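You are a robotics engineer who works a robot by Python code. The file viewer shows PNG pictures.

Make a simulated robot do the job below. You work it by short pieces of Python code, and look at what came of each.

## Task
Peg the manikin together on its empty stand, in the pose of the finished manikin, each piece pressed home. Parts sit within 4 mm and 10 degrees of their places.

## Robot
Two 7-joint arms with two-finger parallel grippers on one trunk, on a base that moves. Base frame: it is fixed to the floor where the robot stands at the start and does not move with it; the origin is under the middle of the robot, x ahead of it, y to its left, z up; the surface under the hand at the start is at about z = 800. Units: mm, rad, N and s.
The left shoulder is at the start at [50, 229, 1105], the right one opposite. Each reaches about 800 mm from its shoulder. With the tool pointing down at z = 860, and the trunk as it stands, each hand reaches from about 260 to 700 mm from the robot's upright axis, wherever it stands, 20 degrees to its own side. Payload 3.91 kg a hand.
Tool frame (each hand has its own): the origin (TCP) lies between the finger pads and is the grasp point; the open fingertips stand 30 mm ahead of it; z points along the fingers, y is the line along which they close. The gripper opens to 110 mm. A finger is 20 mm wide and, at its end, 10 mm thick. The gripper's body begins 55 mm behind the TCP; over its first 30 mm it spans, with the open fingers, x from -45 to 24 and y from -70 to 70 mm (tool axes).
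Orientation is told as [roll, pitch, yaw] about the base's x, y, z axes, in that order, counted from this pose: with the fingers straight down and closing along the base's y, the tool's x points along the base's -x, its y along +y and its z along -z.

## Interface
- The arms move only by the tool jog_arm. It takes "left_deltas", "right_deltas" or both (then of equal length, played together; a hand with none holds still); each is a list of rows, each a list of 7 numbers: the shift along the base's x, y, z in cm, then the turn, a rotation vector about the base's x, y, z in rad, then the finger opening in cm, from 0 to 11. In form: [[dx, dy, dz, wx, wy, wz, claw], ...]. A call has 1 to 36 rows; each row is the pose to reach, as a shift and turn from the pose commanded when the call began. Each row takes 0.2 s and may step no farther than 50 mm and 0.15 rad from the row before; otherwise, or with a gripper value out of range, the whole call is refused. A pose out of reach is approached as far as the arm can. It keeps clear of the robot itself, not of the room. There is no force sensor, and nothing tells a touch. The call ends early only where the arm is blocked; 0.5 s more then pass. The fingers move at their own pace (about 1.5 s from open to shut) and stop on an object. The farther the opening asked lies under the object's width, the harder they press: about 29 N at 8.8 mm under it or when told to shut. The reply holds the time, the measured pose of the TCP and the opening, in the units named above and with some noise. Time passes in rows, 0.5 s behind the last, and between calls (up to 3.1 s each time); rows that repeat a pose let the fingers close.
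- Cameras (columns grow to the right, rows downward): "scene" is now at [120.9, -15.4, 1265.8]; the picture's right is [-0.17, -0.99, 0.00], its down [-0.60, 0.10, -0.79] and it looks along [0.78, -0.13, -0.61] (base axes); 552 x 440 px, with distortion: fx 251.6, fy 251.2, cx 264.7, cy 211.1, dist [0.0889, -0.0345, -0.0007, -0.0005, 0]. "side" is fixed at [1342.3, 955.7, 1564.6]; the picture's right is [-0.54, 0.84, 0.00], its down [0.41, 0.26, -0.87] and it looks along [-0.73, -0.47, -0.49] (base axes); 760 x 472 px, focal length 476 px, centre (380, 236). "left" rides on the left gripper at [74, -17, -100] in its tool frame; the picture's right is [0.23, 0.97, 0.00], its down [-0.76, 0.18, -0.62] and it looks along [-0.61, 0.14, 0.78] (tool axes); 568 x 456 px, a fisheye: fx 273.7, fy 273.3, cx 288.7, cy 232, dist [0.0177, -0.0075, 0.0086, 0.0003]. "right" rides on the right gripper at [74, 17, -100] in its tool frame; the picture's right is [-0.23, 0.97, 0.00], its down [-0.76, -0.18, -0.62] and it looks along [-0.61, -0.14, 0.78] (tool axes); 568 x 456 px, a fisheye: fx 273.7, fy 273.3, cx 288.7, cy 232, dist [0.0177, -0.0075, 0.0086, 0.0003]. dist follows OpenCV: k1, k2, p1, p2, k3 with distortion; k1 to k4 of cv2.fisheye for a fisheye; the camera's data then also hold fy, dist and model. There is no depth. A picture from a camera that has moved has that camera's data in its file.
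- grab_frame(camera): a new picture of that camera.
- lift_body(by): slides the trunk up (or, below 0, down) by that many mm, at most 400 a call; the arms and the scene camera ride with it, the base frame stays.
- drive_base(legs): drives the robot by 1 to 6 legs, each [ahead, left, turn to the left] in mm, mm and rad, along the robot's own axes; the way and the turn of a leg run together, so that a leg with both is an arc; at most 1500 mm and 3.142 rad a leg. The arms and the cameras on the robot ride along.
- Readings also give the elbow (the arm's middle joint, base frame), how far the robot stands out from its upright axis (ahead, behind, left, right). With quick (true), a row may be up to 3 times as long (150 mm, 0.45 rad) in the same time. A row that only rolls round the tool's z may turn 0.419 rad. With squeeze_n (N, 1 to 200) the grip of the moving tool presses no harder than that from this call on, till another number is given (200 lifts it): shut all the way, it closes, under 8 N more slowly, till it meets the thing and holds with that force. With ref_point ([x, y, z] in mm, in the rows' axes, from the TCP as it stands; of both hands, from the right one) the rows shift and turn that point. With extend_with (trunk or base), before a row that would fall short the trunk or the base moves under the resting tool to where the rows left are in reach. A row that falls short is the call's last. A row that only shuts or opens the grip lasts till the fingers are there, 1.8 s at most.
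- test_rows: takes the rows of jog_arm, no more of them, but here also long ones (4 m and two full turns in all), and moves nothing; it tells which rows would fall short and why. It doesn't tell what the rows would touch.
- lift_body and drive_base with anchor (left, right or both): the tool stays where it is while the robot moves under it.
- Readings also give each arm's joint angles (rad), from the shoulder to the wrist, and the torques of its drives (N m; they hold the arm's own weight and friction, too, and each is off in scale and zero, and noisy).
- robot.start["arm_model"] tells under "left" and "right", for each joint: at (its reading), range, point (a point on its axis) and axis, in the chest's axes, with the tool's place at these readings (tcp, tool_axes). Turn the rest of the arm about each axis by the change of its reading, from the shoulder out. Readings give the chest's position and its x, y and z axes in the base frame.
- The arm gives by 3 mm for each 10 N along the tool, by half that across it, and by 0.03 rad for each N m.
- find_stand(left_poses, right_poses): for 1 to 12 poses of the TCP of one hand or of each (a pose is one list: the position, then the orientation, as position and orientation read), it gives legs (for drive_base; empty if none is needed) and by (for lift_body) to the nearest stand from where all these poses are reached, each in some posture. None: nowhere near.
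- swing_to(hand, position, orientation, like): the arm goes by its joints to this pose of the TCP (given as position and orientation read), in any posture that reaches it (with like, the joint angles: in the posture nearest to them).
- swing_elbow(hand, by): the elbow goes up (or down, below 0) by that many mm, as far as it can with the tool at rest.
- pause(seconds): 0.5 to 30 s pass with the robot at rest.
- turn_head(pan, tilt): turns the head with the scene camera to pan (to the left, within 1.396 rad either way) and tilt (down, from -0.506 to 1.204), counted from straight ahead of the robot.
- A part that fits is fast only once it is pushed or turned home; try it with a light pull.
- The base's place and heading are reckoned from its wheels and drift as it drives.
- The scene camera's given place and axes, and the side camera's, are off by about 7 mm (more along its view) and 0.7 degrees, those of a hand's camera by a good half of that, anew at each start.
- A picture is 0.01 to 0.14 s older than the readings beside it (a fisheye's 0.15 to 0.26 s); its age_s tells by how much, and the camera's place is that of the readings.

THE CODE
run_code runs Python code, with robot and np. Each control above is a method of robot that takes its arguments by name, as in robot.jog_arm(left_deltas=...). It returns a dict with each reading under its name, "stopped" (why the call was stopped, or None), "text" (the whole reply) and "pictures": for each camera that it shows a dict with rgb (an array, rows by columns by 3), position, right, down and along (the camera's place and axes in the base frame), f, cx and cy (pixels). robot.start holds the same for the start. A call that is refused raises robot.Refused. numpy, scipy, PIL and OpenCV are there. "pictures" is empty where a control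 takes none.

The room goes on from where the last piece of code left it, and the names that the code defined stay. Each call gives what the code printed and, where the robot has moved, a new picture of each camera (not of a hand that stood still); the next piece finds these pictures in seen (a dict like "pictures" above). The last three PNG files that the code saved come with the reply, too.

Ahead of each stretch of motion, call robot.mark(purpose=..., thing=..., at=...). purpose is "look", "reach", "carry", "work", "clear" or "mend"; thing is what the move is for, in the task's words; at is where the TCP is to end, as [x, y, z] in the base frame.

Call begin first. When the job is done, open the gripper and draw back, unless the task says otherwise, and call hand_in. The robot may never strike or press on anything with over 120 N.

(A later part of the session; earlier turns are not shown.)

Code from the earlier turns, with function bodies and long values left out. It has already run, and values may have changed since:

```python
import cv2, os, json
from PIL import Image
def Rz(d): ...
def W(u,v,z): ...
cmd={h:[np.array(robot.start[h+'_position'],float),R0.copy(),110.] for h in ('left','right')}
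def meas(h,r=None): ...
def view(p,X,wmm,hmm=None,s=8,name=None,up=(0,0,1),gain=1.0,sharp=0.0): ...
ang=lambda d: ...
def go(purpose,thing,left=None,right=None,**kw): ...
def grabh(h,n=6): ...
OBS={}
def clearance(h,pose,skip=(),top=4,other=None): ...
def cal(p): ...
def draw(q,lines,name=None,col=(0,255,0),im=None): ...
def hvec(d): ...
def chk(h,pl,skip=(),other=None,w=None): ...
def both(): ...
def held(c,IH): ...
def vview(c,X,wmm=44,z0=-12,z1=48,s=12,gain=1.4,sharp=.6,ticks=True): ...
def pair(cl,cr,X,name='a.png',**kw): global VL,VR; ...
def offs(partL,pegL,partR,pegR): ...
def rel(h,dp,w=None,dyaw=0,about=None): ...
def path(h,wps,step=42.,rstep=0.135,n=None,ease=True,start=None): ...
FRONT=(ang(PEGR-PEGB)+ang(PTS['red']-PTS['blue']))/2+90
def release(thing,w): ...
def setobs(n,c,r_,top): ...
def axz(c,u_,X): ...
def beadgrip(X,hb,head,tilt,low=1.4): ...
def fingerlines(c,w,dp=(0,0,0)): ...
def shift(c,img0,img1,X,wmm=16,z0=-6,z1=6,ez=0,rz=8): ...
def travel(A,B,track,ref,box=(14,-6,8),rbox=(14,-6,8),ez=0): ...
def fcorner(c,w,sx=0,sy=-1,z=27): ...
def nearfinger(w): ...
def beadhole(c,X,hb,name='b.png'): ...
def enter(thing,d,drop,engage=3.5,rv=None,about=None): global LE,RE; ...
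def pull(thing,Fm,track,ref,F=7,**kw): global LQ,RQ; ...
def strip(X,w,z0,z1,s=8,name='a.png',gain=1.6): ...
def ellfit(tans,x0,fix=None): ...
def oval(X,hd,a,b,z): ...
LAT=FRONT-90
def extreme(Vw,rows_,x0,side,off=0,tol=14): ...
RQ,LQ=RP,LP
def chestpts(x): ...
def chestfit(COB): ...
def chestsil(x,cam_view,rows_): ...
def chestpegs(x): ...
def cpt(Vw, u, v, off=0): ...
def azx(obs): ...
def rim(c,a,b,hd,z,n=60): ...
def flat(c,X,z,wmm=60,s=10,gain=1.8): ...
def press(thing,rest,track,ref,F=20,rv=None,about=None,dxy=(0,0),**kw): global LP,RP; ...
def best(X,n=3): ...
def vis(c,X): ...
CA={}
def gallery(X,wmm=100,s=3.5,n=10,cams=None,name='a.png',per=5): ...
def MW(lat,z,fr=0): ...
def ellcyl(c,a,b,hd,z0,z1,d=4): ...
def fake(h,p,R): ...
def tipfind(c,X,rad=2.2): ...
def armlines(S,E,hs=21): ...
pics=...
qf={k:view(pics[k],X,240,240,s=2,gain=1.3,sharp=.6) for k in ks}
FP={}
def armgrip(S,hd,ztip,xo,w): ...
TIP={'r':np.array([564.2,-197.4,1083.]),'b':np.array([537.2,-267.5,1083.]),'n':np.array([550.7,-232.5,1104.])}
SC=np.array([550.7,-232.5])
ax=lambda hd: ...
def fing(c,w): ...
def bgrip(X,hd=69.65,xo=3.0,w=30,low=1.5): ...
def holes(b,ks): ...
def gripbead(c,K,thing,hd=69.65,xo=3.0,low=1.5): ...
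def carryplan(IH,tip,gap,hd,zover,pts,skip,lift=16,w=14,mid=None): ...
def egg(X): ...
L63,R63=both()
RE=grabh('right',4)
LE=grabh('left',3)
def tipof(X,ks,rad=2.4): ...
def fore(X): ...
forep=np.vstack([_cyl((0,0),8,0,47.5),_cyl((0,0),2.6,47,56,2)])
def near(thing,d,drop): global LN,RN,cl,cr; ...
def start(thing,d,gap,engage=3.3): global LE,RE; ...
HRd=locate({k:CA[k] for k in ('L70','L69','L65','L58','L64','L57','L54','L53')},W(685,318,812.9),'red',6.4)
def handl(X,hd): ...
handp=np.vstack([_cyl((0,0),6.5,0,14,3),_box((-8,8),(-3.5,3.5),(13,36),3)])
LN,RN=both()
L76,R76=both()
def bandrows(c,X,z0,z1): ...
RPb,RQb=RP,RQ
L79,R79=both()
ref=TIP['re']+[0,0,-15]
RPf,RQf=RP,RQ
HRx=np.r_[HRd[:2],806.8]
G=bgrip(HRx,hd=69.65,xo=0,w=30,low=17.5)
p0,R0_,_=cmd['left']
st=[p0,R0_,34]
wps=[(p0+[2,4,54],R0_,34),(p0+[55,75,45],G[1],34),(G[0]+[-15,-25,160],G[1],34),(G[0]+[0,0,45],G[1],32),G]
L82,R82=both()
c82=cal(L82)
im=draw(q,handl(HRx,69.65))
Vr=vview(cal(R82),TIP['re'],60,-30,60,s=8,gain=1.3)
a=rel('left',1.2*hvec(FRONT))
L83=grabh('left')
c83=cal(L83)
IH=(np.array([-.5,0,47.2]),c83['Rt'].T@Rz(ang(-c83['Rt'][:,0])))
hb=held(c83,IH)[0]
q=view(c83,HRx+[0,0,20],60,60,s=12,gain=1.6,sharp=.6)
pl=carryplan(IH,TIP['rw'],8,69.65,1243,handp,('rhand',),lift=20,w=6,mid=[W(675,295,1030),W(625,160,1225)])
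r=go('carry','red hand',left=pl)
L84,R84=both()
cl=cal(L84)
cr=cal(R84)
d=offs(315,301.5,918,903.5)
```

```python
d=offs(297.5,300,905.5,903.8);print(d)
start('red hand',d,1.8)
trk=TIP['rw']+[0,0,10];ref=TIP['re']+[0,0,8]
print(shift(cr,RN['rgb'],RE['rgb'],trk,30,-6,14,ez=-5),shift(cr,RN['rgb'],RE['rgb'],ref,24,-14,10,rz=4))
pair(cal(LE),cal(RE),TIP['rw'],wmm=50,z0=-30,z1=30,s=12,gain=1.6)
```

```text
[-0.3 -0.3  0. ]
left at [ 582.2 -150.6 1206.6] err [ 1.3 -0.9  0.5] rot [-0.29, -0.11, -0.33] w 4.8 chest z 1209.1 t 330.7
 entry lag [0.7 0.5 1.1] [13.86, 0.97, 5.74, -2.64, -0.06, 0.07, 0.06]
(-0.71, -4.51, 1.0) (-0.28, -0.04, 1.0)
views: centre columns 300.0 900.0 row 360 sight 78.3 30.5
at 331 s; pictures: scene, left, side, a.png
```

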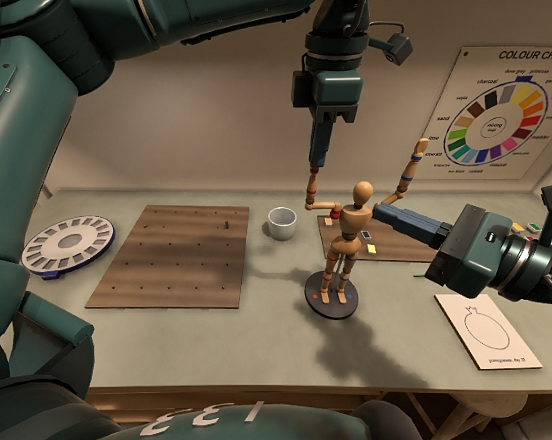

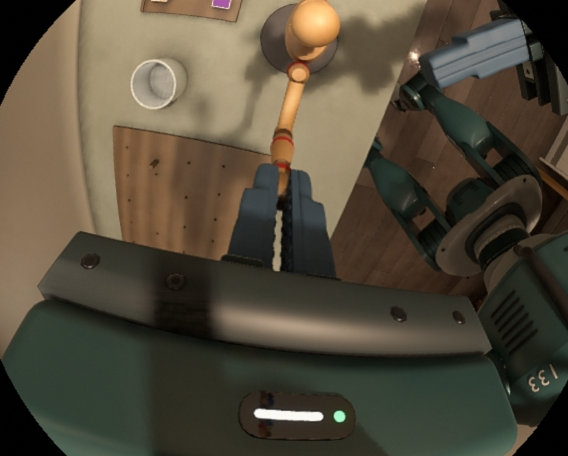

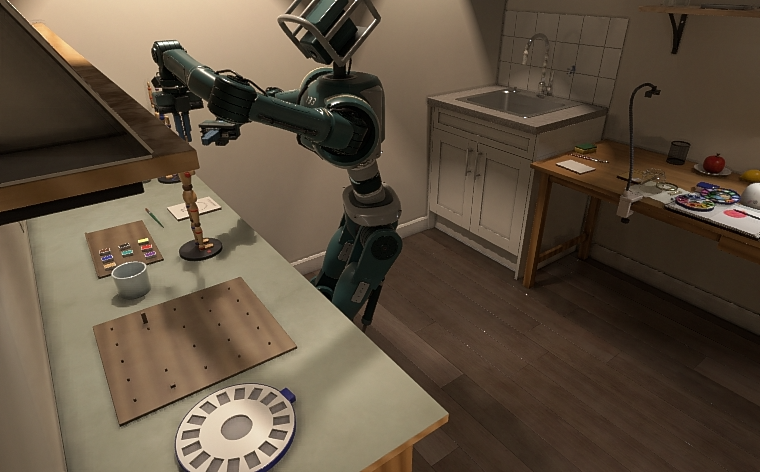

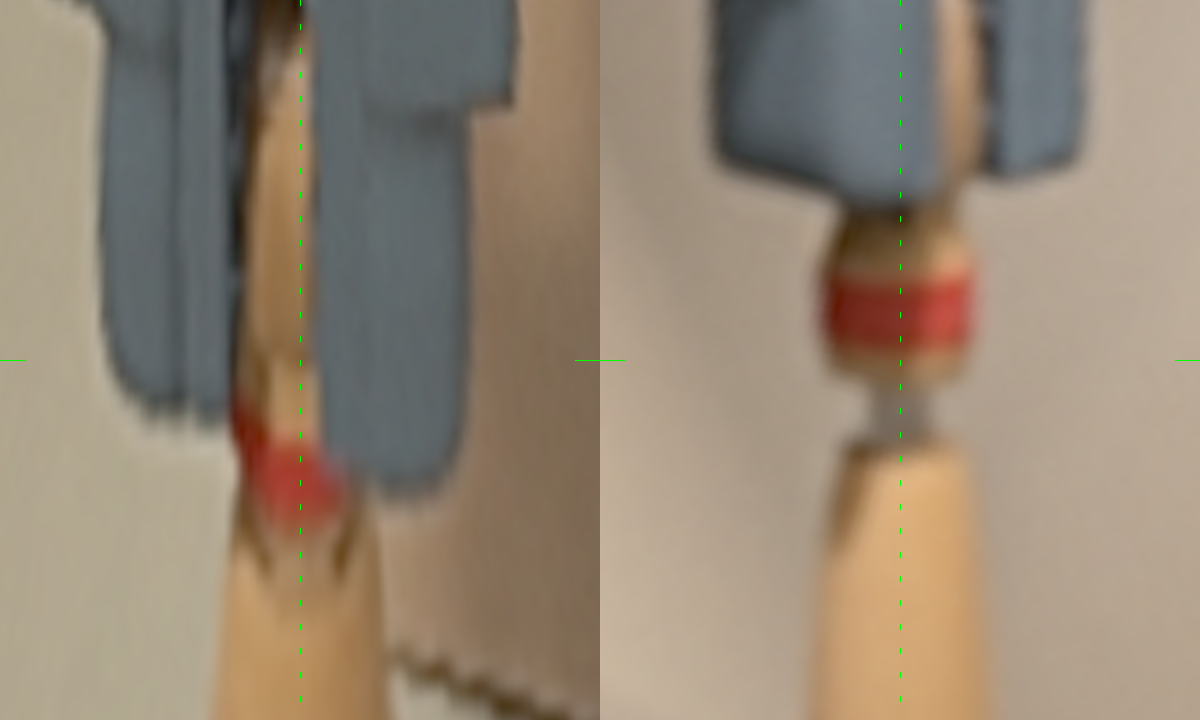

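```python
trk=TIP['rw']+[0,0,5]
Fm,dz=press('red hand',6.3,trk,ref,F=23,dxy=(.1,-.2),box=(24,-6,14),rbox=(24,-14,10))
trk=TIP['rw']+[0,0,-3]
up=pull('red hand',min(Fm,24),trk,ref,F=10,box=(22,-5,6),rbox=(24,-14,10))
print('forearm band / ball',shift(cal(RP),RP['rgb'],RQ['rgb'],ref,24,-14,10,rz=4),shift(cal(RP),RP['rgb'],RQ['rgb'],TIP['re']+[0,0,-15],22,-8,2,rz=4))
RPr,RQr=RP,RQ
strip(TIP['rw'],44,-32,28,s=8)
```

```text
left at [ 581.6 -150.3 1201.2] err [ 0.6 -0.4  8.3] rot [-0.39, -0.38, -0.1] w 4.8 chest z 1209.3 t 331.6
  part (0.64, -7.31, 1.0) reference (0.43, -0.88, 0.99) -> moved up -6.43
 pressed: part -6.4 hand -5.4 of -6.3 force about 23 [7.94, -0.64, 2.4, -1.48, 0.12, -0.26, 0.03]
left at [ 582.2 -151.7 1201.4] err [ 1.2 -1.8 -1.3] rot [-0.25, -0.0, -0.27] w 4.8 chest z 1208.9 t 332.5
 pull: hand rose 0.2 [15.56, 1.43, 7.72, -3.21, -0.19, 0.51, 0.08]
  part (-0.37, 1.14, 0.99) reference (-0.57, 1.17, 0.99) -> moved up -0.03
forearm band / ball (-0.57, 1.17, 0.99) (-0.37, 1.41, 0.98)
at 333 s; pictures: scene, left, side, a.png
```

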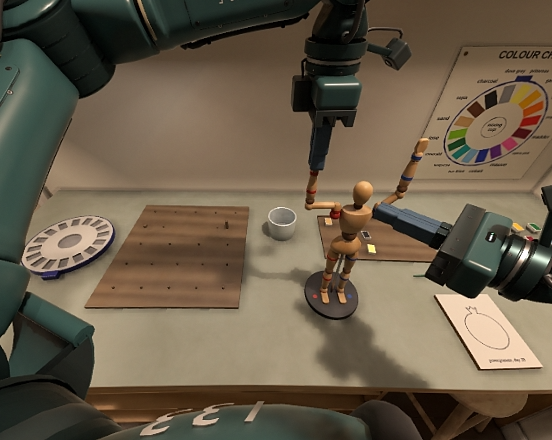

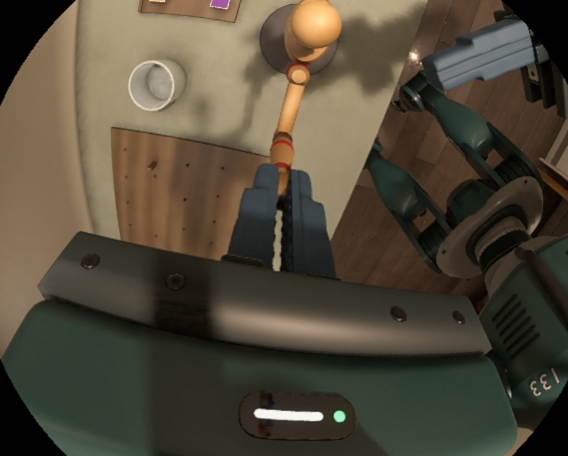

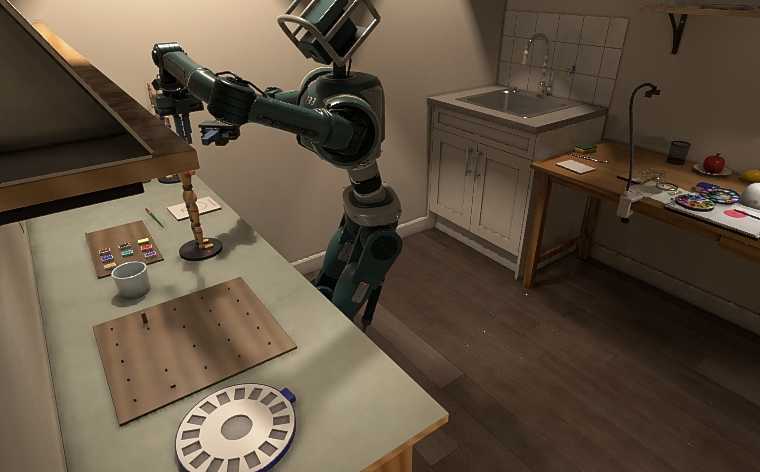

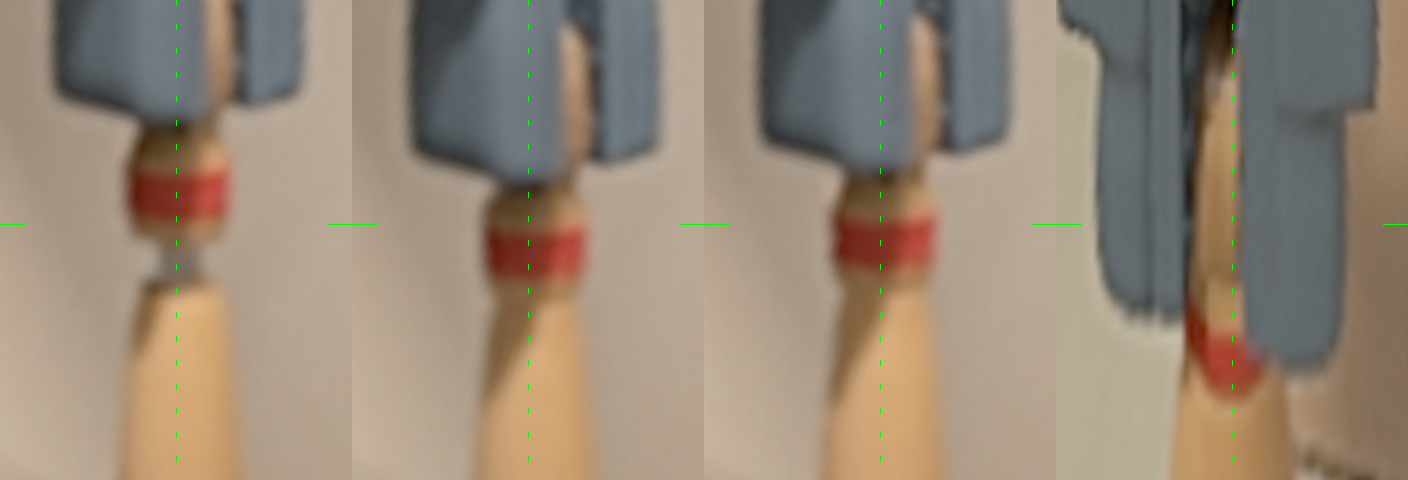

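```python
def bands(c,X,z0,z1,col):
    Vw=vview(c,X,6,z0,z1,s=12,ticks=False,sharp=0,gain=1);im=Vw['clean'].astype(float).mean(1)
    b=(im[:,2]-im[:,0])/im.sum(1) if col=='blue' else (im[:,0]-2*im[:,1]+im[:,2])/im.sum(1)
    b=(b-np.median(b))/(b.max()-np.median(b));lab,n=ndi.label(b>.4);o=[]
    for i in range(n):
        idx=np.where(lab==i+1)[0]
        if len(idx)>15:
            j=np.arange(max(0,idx[0]-20),min(len(b),idx[-1]+20));w=np.clip(b[j]/b[idx].max()-.15,0,None);o.append(z1-float((w*j).sum()/w.sum())/12)
    return np.array(o)
import scipy.ndimage as ndi
release('red hand',32)
L85,R85=both()
np.set_printoptions(precision=2)
for nm,P_ in (('pressed',RPr),('pulled',RQr),('released',R85)):
    z=bands(cal(P_),TIP['rw']+[0,-.5,0],-50,2,'red');print('red',nm,z,np.diff(z))
for nm,P_ in (('pressed',RPb),('pulled',RQb),('R76',R76),('R79',R79),('R82',R82),('now',R85)):
    z=bands(cal(P_),TIP['bw']+[0,-2,0],-50,3,'blue');print('blue',nm,z,np.diff(z))
Image.fromarray(np.hstack([vview(cal(P_),TIP['rw'],30,-25,10,s=14,gain=1.4)['im'] for P_ in (RPr,RQr,R85)]+[vview(cal(R85),TIP['bw'],30,-25,10,s=14,gain=1.4)['im']])).save('a.png')
```

```text
left at [ 582.4 -149.7 1204.8] err [1.4 0.2 2.1] rot [-0.25, -0.0, -0.27] w 31.9 chest z 1209.6 t 333.3
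 hand sprang by 3.4
red pressed [ -3.72 -40.5 ] [-36.79]
red pulled [ -2.32 -39.17] [-36.85]
red released [ -1.95 -39.84] [-37.89]
blue pressed [ -4.85 -42.18] [-37.32]
blue pulled [ -3.39 -40.59] [-37.19]
blue R76 [ -2.4  -40.85] [-38.45]
blue R79 [ -2.3  -40.84] [-38.54]
blue R82 [ -2.46 -40.92] [-38.46]
blue now [ -2.96 -41.48] [-38.52]
at 333 s; pictures: scene, left, side, a.png
```

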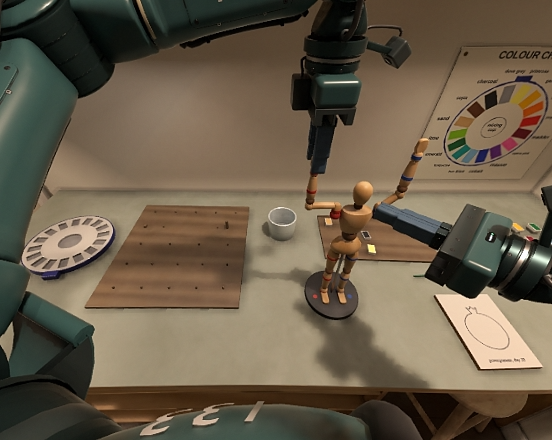

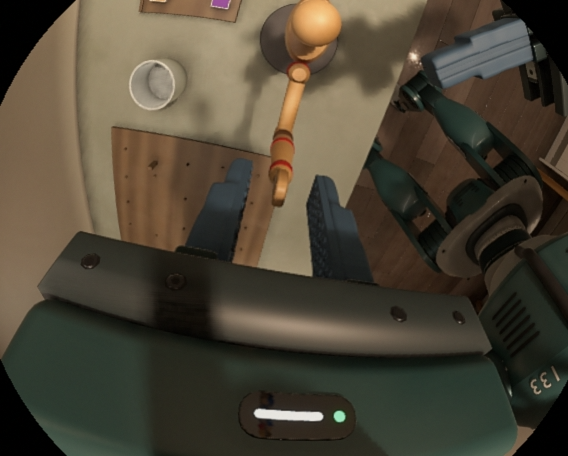

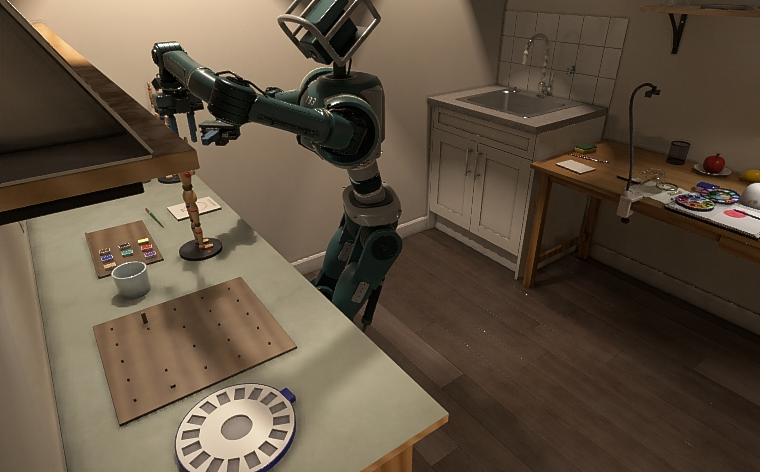

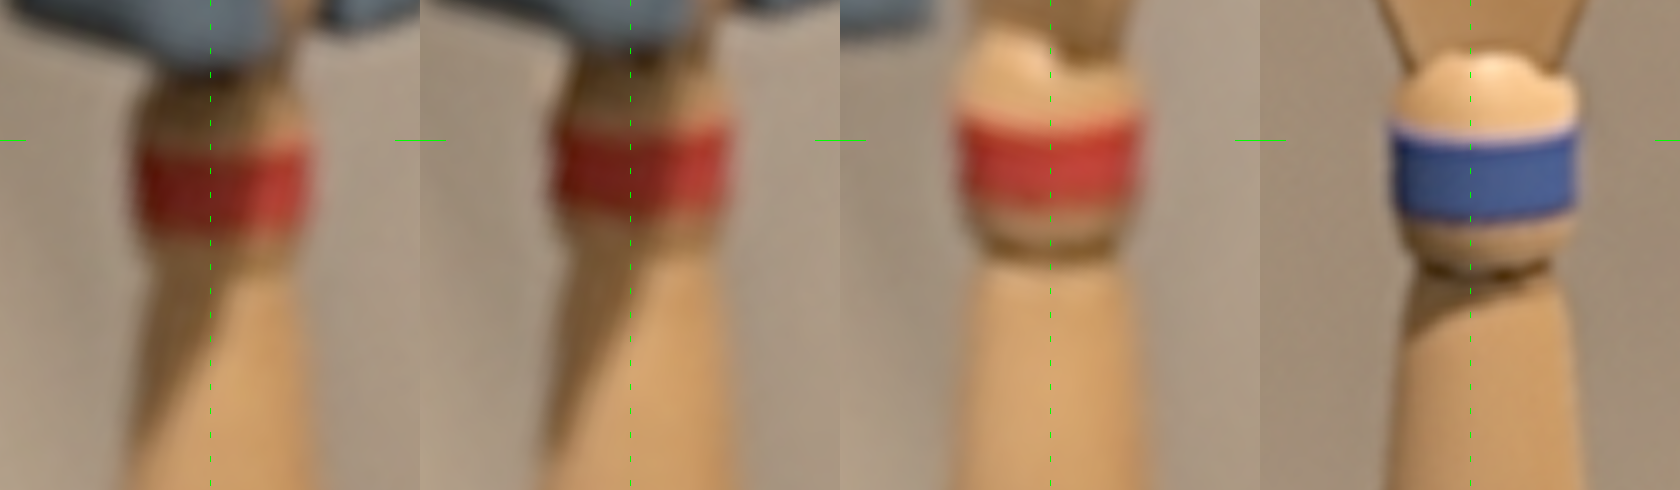

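```python
def banddist(c,axis,zf,col):
    """true height between the forearm's band and the hand's band; zf = rough height of the forearm's band"""
    X=np.r_[axis[:2],zf];z=bands(c,X,-16,48,col)
    if len(z)<2: return z
    D=np.linalg.norm(axis[:2]-c['position'][:2]);zc=c['position'][2]
    t=[zc+(zf+zz-zc)*(D-r_)/D for zz,r_ in zip((z[0],z[-1]),(6.35,7.95))]
    return np.array([t[0],t[1],t[0]-t[1],D])
for k in ('MA','MB'):
    for col,ax,zf in (('blue',FP['bband'],1149),('red',FP['rband'],1124)):
        print(k,col,banddist(pics[k],ax,zf,col))
off=np.array([-2.0,-2.0])
for nm,P_ in (('pressed',RPb),('pulled',RQb),('now',R85)): print('blue',nm,banddist(cal(P_),TIP['be'][:2]+[-2,-2],1149,'blue'))
for nm,P_ in (('pressed',RPr),('pulled',RQr),('now',R85)): print('red',nm,banddist(cal(P_),TIP['re'][:2]+[-2,-1.5],1124,'red'))
ims=[vview(pics[k],np.r_[FP[n][:2],z],30,-25,14,s=12,gain=1.3)['im'] for k,n,z in (('MB','bwr',1187),('MA','bwr',1187),('MB','rwr',1162),('MA','rwr',1162))]
ims2=[vview(cal(P_),TIP['re']+[0,0,0],30,-24,15,s=12,gain=1.4)['im'] for P_ in (RPf,RQf,R82,R85)]
Image.fromarray(np.vstack([np.hstack(ims),np.hstack(ims2)])).save('a.png')
```

```text
MA blue [1185.78 1151.35   34.43  184.7 ]
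MA red [1160.4  1125.81   34.59  295.71]
MB blue [1184.34 1149.76   34.58  202.53]
MB red [1159.01 1124.44   34.57  340.36]
blue pressed [1195.98 1149.75   46.22  151.94]
blue pulled [1196.71 1151.32   45.39  150.67]
blue now [1186.07 1150.44   35.63  151.05]
red pressed [1160.55 1125.77   34.78  235.73]
red pulled [1161.9  1127.05   34.86  235.85]
red now [1162.25 1126.4    35.86  235.17]
at 333 s; pictures: a.png
```

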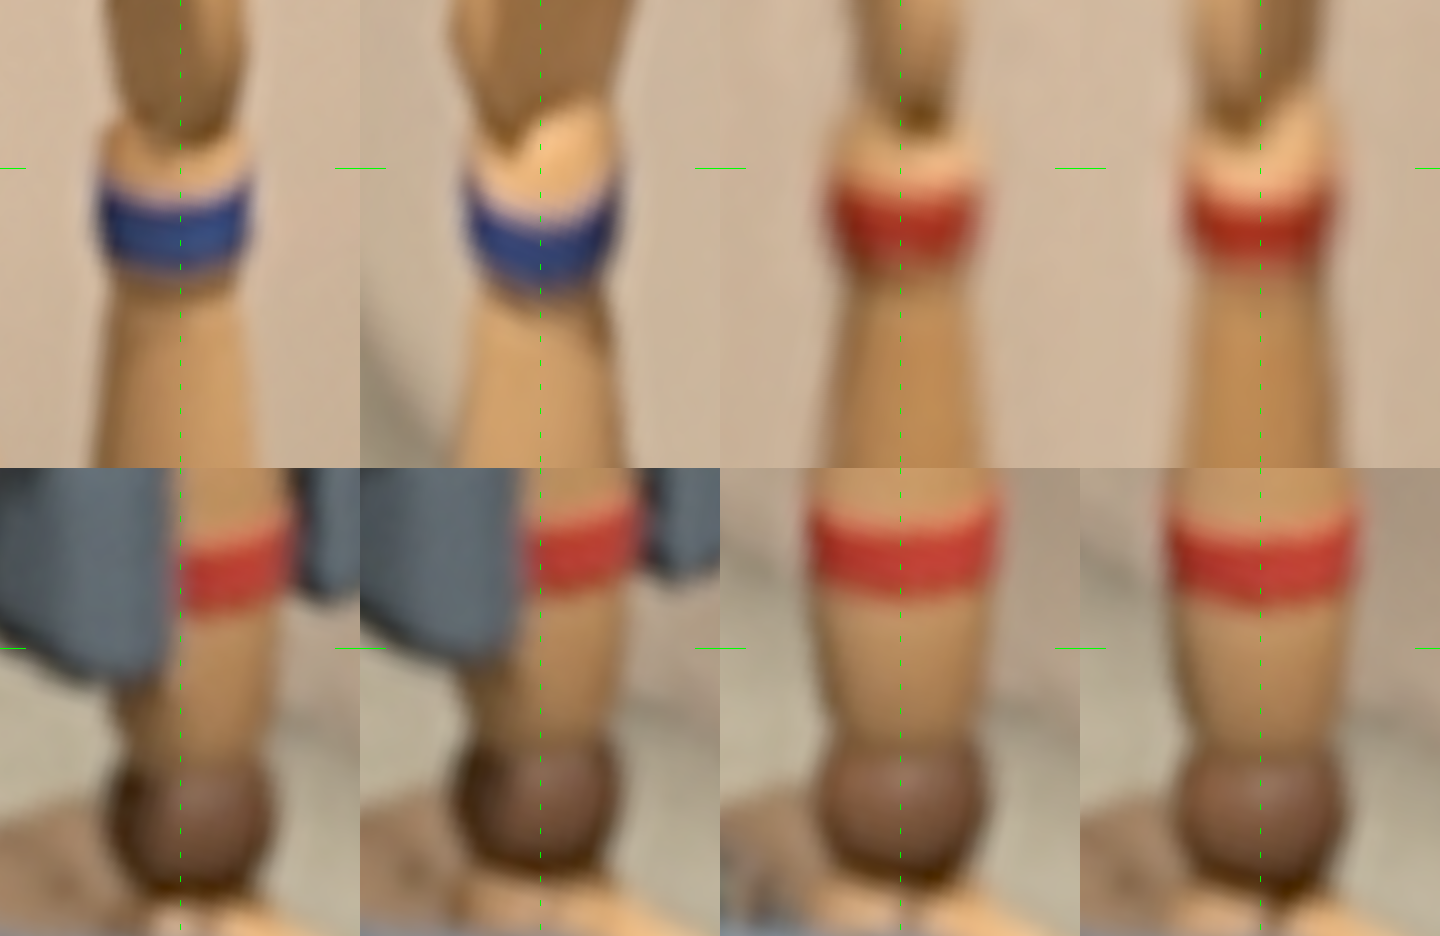

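```python
def rdist(P_): return banddist(cal(P_),TIP['re'][:2]+[-2,-1.5],1124,'red')[:3]
r=go('mend','red hand',left=[rel('left',[0,0,0],w=0)]);RA=grabh('right',4);print('gripped',rdist(RA),r['left_joint torques'])
a=rel('left',[0,0,1.6])
r=go('work','red hand',left=[a,a,a,a]);RB=grabh('right',4);print('pulled 5 N',rdist(RB),r['left_joint torques'])
print(shift(cal(RA),RA['rgb'],RB['rgb'],TIP['rw']+[0,0,-2],22,-5,6,rz=4),shift(cal(RA),RA['rgb'],RB['rgb'],ref,24,-14,10,rz=4))
Image.fromarray(np.hstack([vview(cal(P_),TIP['rw'],30,-25,14,s=14,gain=1.4)['im'] for P_ in (R85,RA,RB)])).save('a.png')
```

```text
left at [ 582.3 -149.7 1204.8] err [1.3  0.17 2.13] rot [-0.25, -0.0, -0.27] w 4.8 chest z 1209.5 t 334.3
gripped [1162.56 1126.43   36.13] [13.84, 0.59, 5.68, -2.81, -0.07, 0.07, 0.11]
left at [ 581.2 -150.3 1204.7] err [ 0.2  -0.43  0.43] rot [-0.25, -0.0, -0.27] w 4.8 chest z 1209.5 t 335.2
pulled 5 N [1163.94 1126.46   37.48] [14.36, 0.49, 6.29, -2.62, -0.1, 0.02, 0.03]
(0.42, 1.4, 1.0) (0.04, -0.02, 1.0)
at 335 s; pictures: scene, left, side, a.png
```

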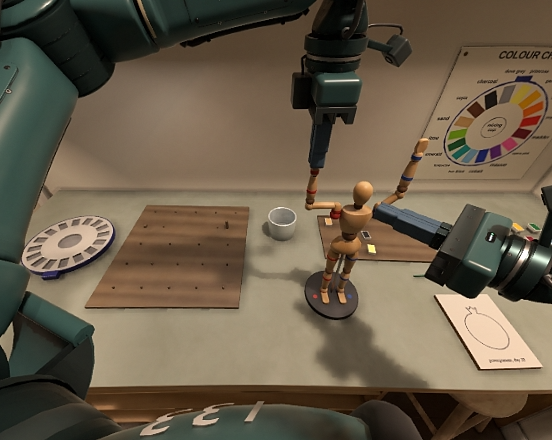

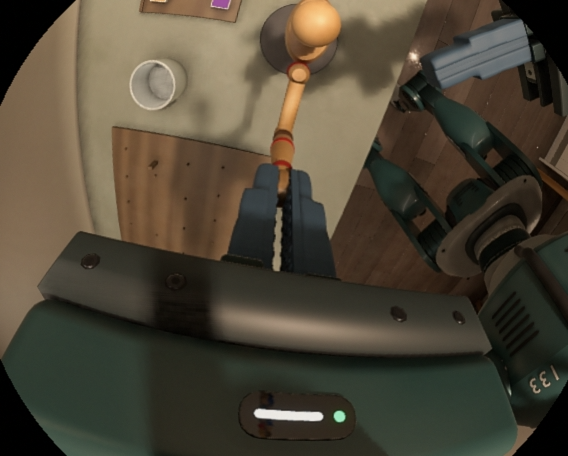

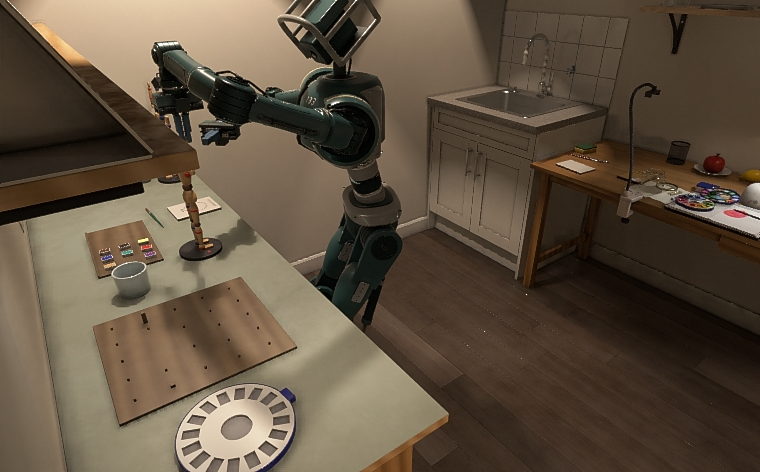

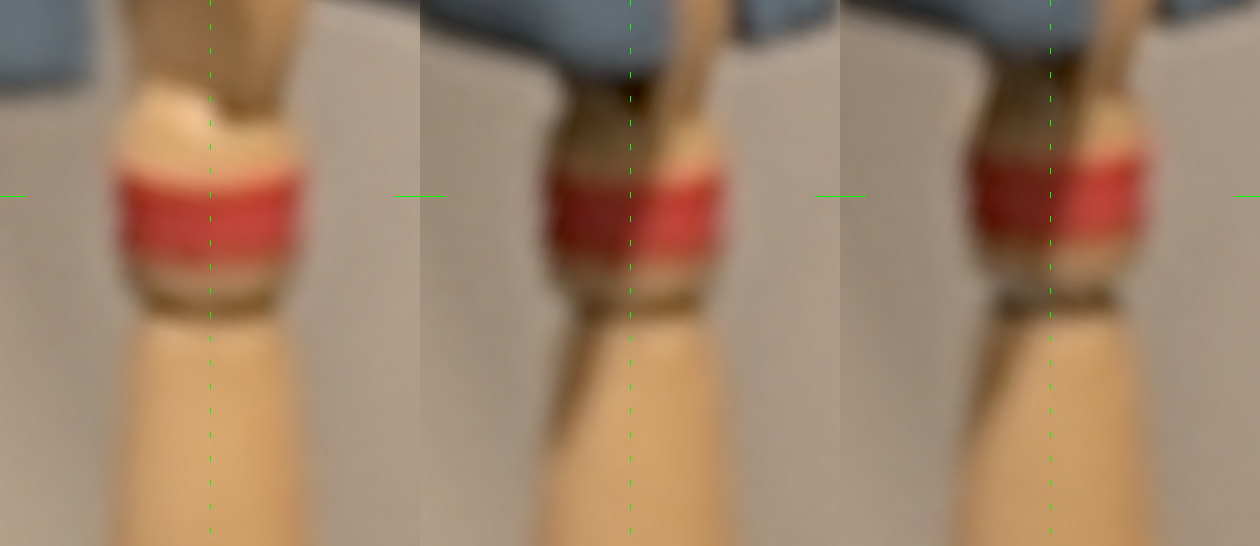

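```python
a=rel('left',[0,0,8.6])
go('mend','red hand',left=[rel('left',[0,0,4.5]),a,a,a]);LN,RN=both();cl=cal(LN);cr=cal(RN)
pair(cl,cr,TIP['rw'],wmm=50,z0=-30,z1=30,s=12,gain=1.6)
```

```text
left at [ 582.8 -150.6 1214.1] err [ 1.8  -0.73  1.23] rot [-0.25, -0.0, -0.27] w 4.8 chest z 1209.5 t 336.1
views: centre columns 300.0 900.0 row 360 sight 78.7 30.4
at 336 s; pictures: scene, left, side, a.png
```

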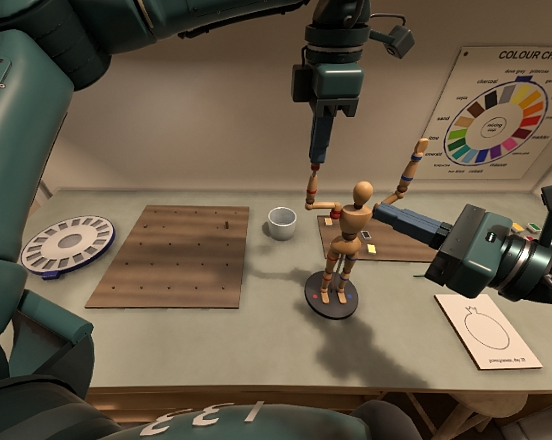

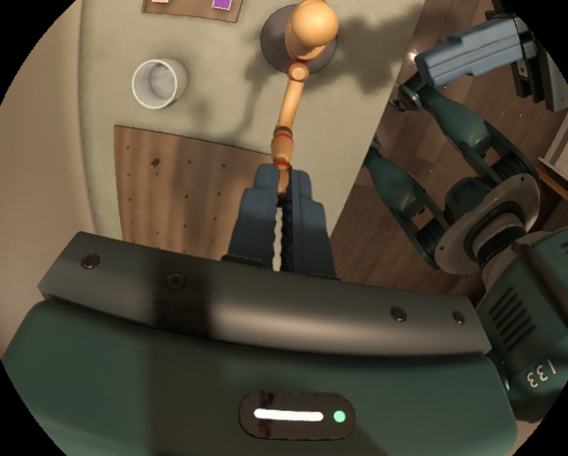

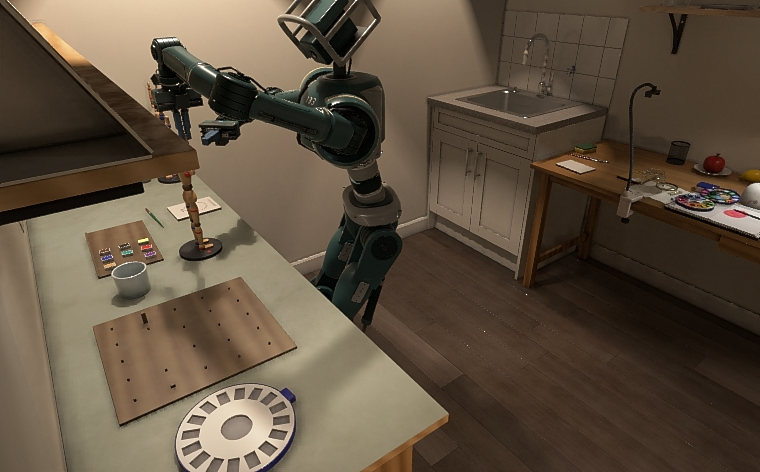

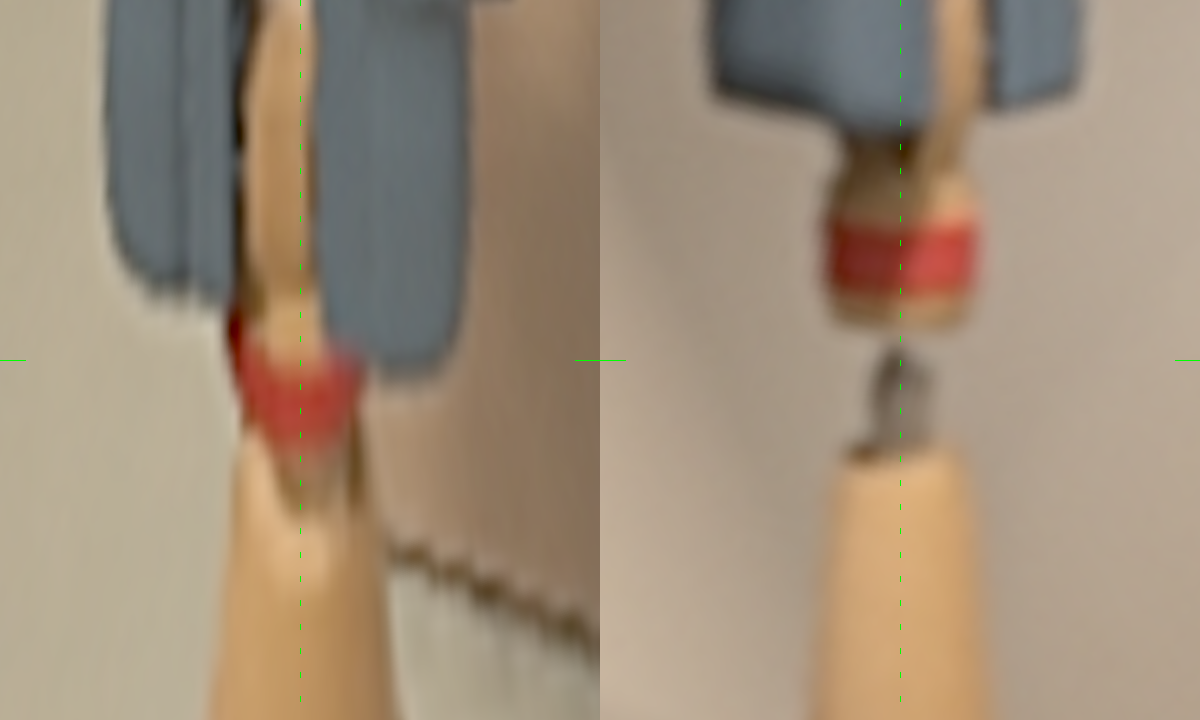

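```python
d=offs(301,304,901.5,902.3);print(d)
start('red hand',d,2.6);zs=rdist(RE);print('entered',zs)
assert zs[2]<41.2
rest=zs[2]-34.8;z_nom=cmd['left'][0][2]-rest
Fm,dz=press('red hand',rest+.7,TIP['rw']+[0,0,5],ref,F=22,box=(24,-6,14),rbox=(24,-14,10));print('pressed',rdist(RP))
a=rel('left',[0,0,z_nom-cmd['left'][0][2]])
r=go('work','red hand',left=[a,a,a,a]);RD=grabh('right',4);print('no load',rdist(RD),r['left_joint torques'])
Image.fromarray(np.hstack([vview(cal(P_),TIP['rw'],30,-25,14,s=14,gain=1.4)['im'] for P_ in (RE,RP,RD)])).save('a.png')
```

```text
[-0.27 -0.08  0.  ]
left at [ 582.2 -149.9 1208.2] err [ 0.93 -0.11  1.23] rot [-0.25, -0.0, -0.27] w 4.8 chest z 1209.5 t 337.0
 entry lag [-0.87  0.62  0.  ] [14.39, 0.87, 6.22, -3.58, -0.05, -0.03, 0.06]
entered [1166.91 1126.66   40.25]
left at [ 581.8 -148.9 1202.5] err [0.52 0.9  8.28] rot [-0.33, -0.22, -0.15] w 4.8 chest z 1209.1 t 337.9
  part (0.67, -6.72, 0.99) reference (0.4, -1.01, 1.0) -> moved up -5.71
 pressed: part -5.7 hand -5.7 of -6.2 force about 23 [7.0, -1.32, 2.54, -1.41, -0.05, -0.78, 0.1]
pressed [1160.79 1125.96   34.82]
left at [ 581.9 -150.1 1201.6] err [ 0.62 -0.3   0.08] rot [-0.14, 0.14, -0.27] w 4.8 chest z 1209.6 t 338.8
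no load [1162.05 1127.11   34.94] [14.11, 1.21, 6.9, -2.88, -0.1, 0.2, 0.09]
at 339 s; pictures: scene, left, side, a.png
```

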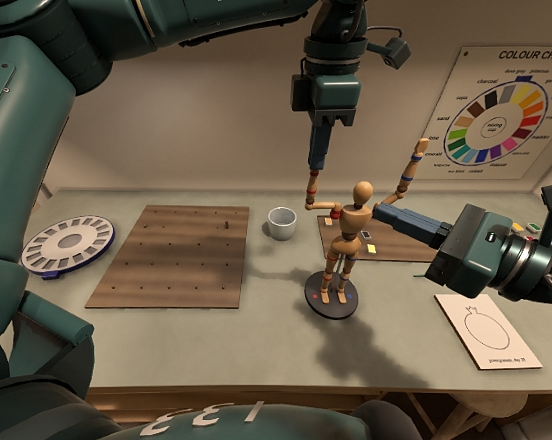

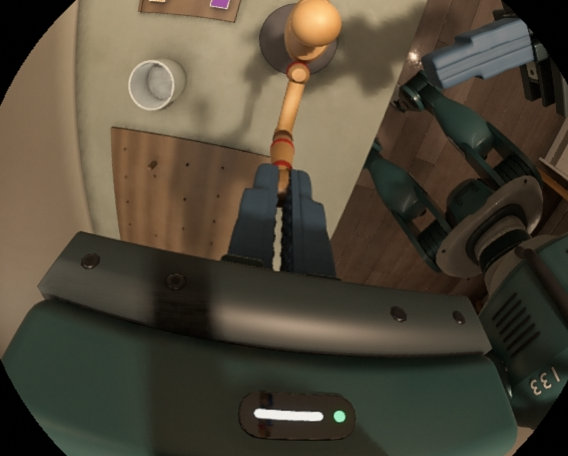

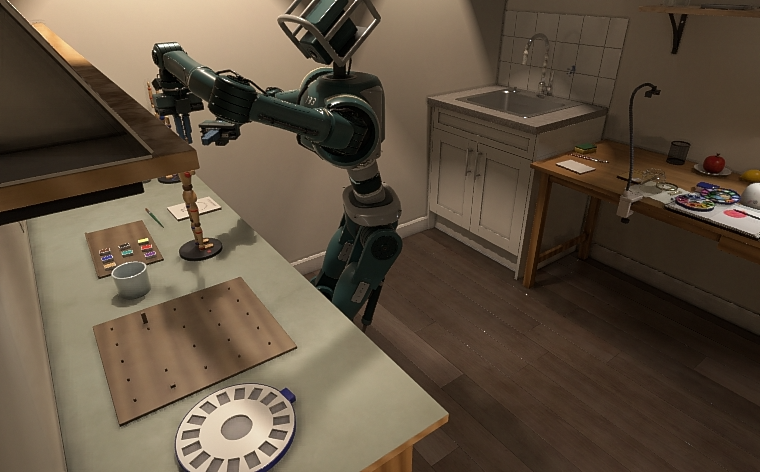

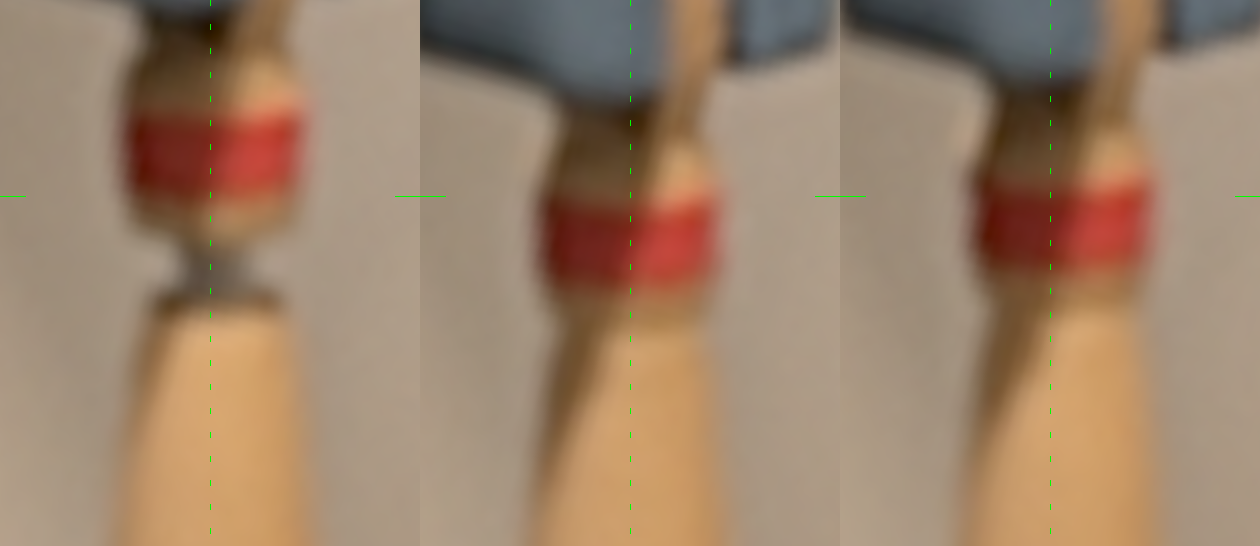

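```python
a=rel('left',[0,0,.9])
r=go('work','red hand',left=[a,a,a]);RQ=grabh('right',4);print('light pull',rdist(RQ),r['left_joint torques'])
print(shift(cal(RD),RD['rgb'],RQ['rgb'],TIP['rw']+[0,0,-3],22,-5,6,rz=4),shift(cal(RD),RD['rgb'],RQ['rgb'],ref,24,-14,10,rz=4))
```

```text
left at [ 582.1 -150.5 1201.8] err [ 0.82 -0.7  -0.62] rot [-0.14, 0.14, -0.27] w 4.8 chest z 1209.7 t 339.5
light pull [1162.11 1127.14   34.97] [15.2, 0.18, 6.65, -3.12, -0.13, 0.26, 0.09]
(0.02, 0.07, 1.0) (-0.05, 0.09, 1.0)
at 340 s; pictures: scene, side
```

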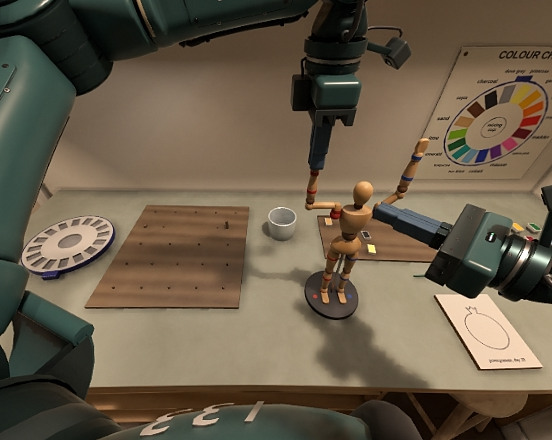

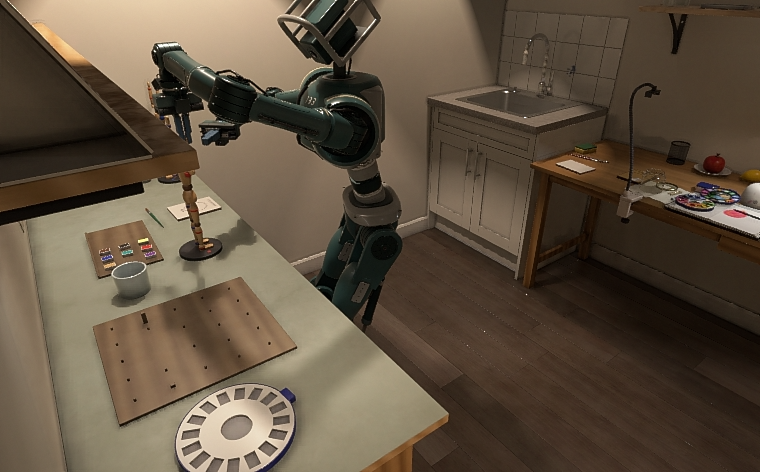

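```python
a=rel('left',[0,0,-1.6])
z0=meas('left')[0][2]
r=go('clear','red hand',left=[a,a,(a[0],a[1],32)])
L86,R86=both();print('released',rdist(R86),'hand moved',meas('left')[0][2]-z0)
Image.fromarray(np.hstack([vview(cal(P_),TIP['rw'],30,-25,14,s=14,gain=1.4)['im'] for P_ in (R85,RQ,R86)])).save('a.png')
```

```text
left at [ 581.3 -149.9 1202.3] err [ 0.02 -0.1   1.48] rot [-0.14, 0.14, -0.27] w 31.8 chest z 1209.7 t 340.6
released [1162.01 1127.28   34.73] hand moved 0.5
at 341 s; pictures: scene, left, side, a.png
```

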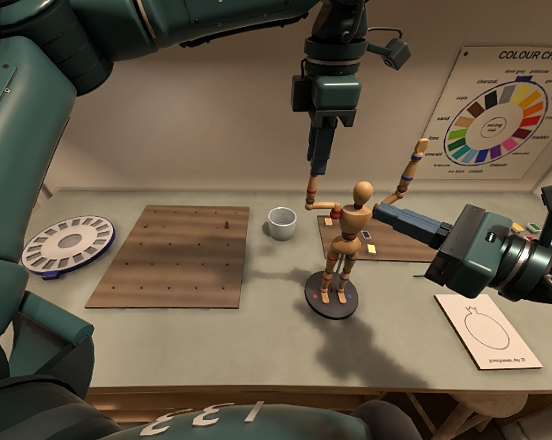

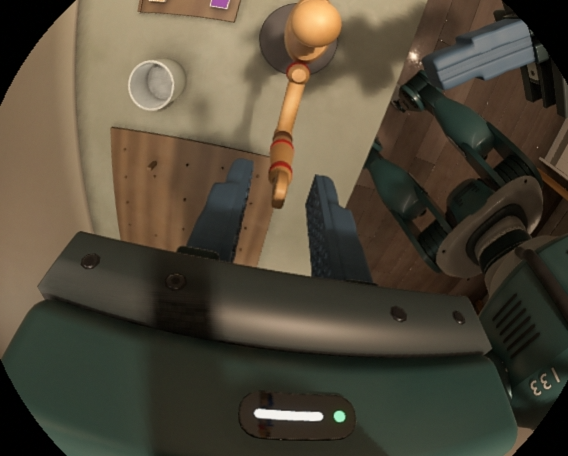

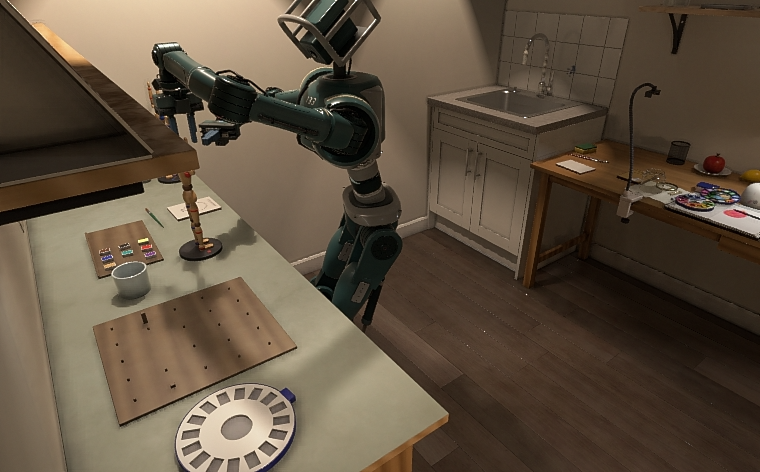

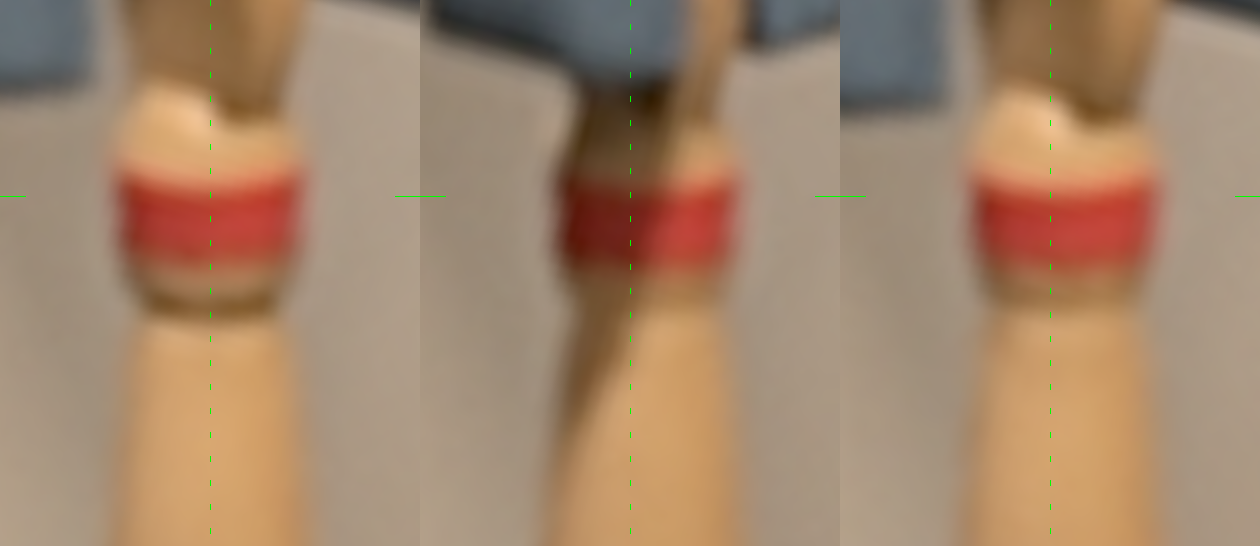

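```python
r86=cal(R86)
ax_f=azx([(qf['MA'],242,255),(qf['MB'],722-480,258)])
ims=[];VV=[]
for c,ax in ((pics['MB'],ax_f),(pics['MA'],ax_f),(r86,SC+[-1,-2]),(cal(R76),SC+[-1,-2]),(cal(R63),SC+[-1,-2])):
    X=np.r_[ax,1095.];a=X-c['position'];e=np.degrees(np.arctan2(-a[2],np.hypot(a[0],a[1])))
    Vw=vview(c,X,36,-25,62,s=10,gain=1.4);VV.append(Vw);im=Vw['im'].copy();cv2.putText(im,f'el {e:.0f} D {np.hypot(a[0],a[1]):.0f}',(5,15),0,.5,(0,0,0),1);ims.append(im)
Image.fromarray(np.hstack(ims)).save('a.png')
```

```text
at 341 s; pictures: a.png
```

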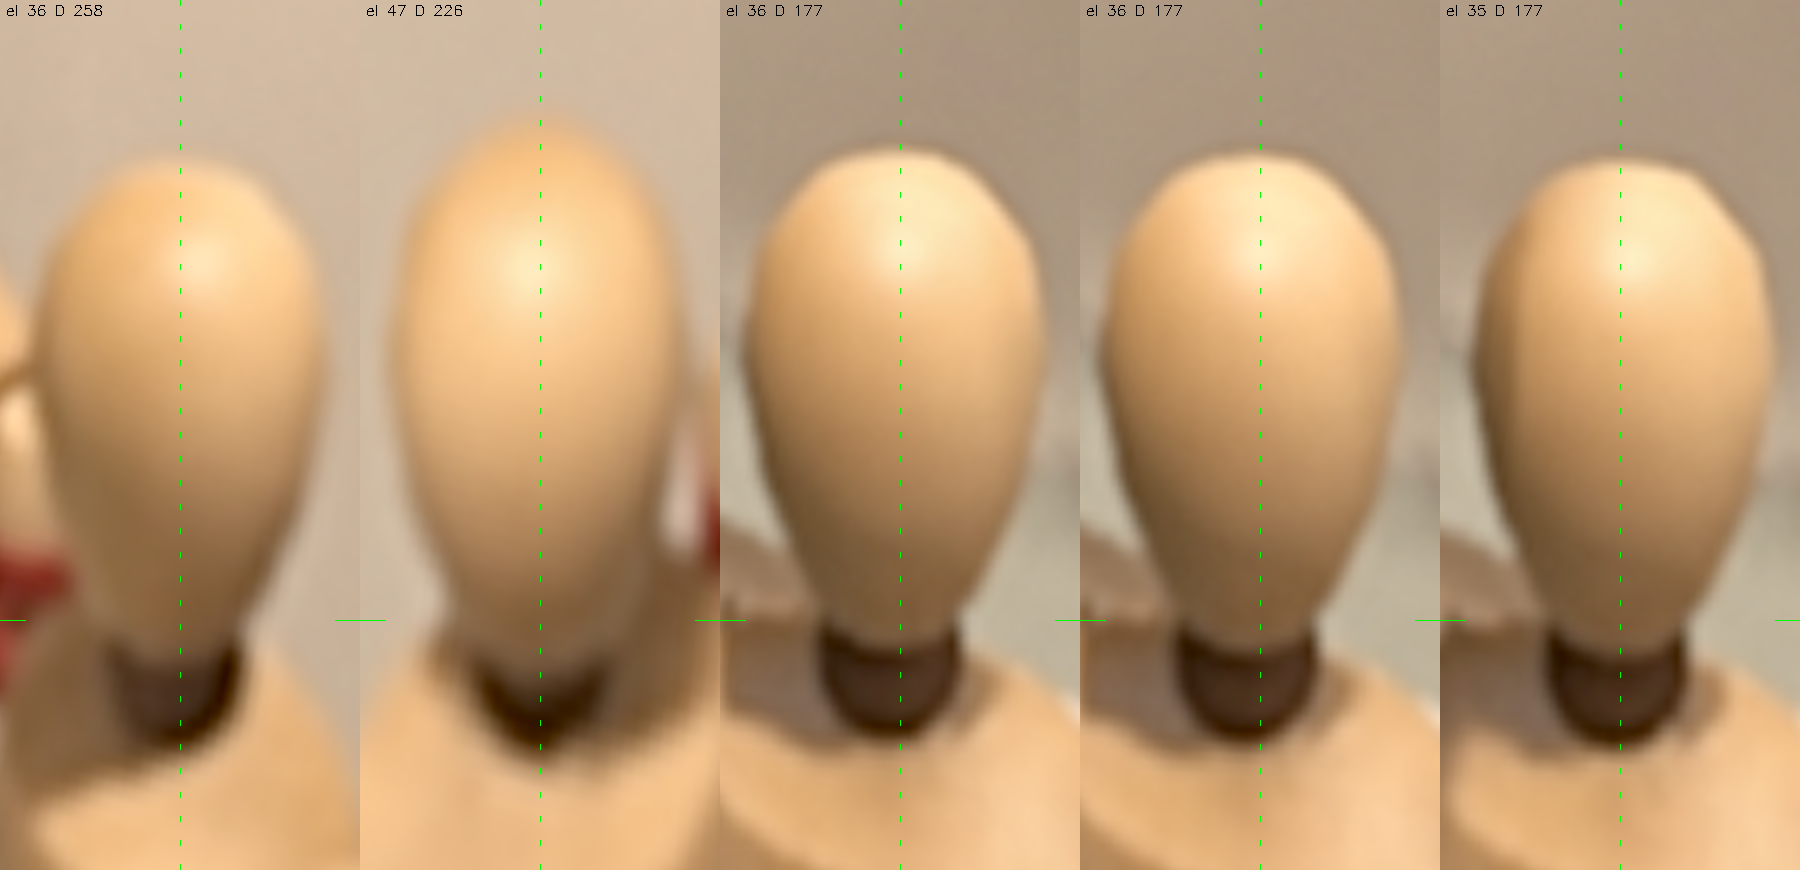

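```python
import inspect
OBS['rhandS']=handp@Rz(69.65).T+np.r_[TIP['re'][:2],1153.5]
for k in ['bhandS','rhandS','headS']:
    print(k,OBS[k].min(0),OBS[k].max(0))
s=robot.grab_frame(camera='side')['pictures']['side']['rgb'];Image.fromarray(s).resize((1520,944),Image.LANCZOS).save('a.png')
LN,RN=both()
Image.fromarray(np.hstack([LN['rgb'],RN['rgb']])).resize((1704,684),Image.LANCZOS).save('b.png')
```

```text
bhandS [ 521.75 -300.56 1178.5 ] [ 534.57 -283.12 1214.5 ]
rhandS [ 575.48 -159.14 1153.5 ] [ 588.3  -141.71 1189.5 ]
headS [ 535.84 -247.47 1096.5 ] [ 565.7  -217.53 1138.5 ]
at 341 s; pictures: a.png, b.png
```

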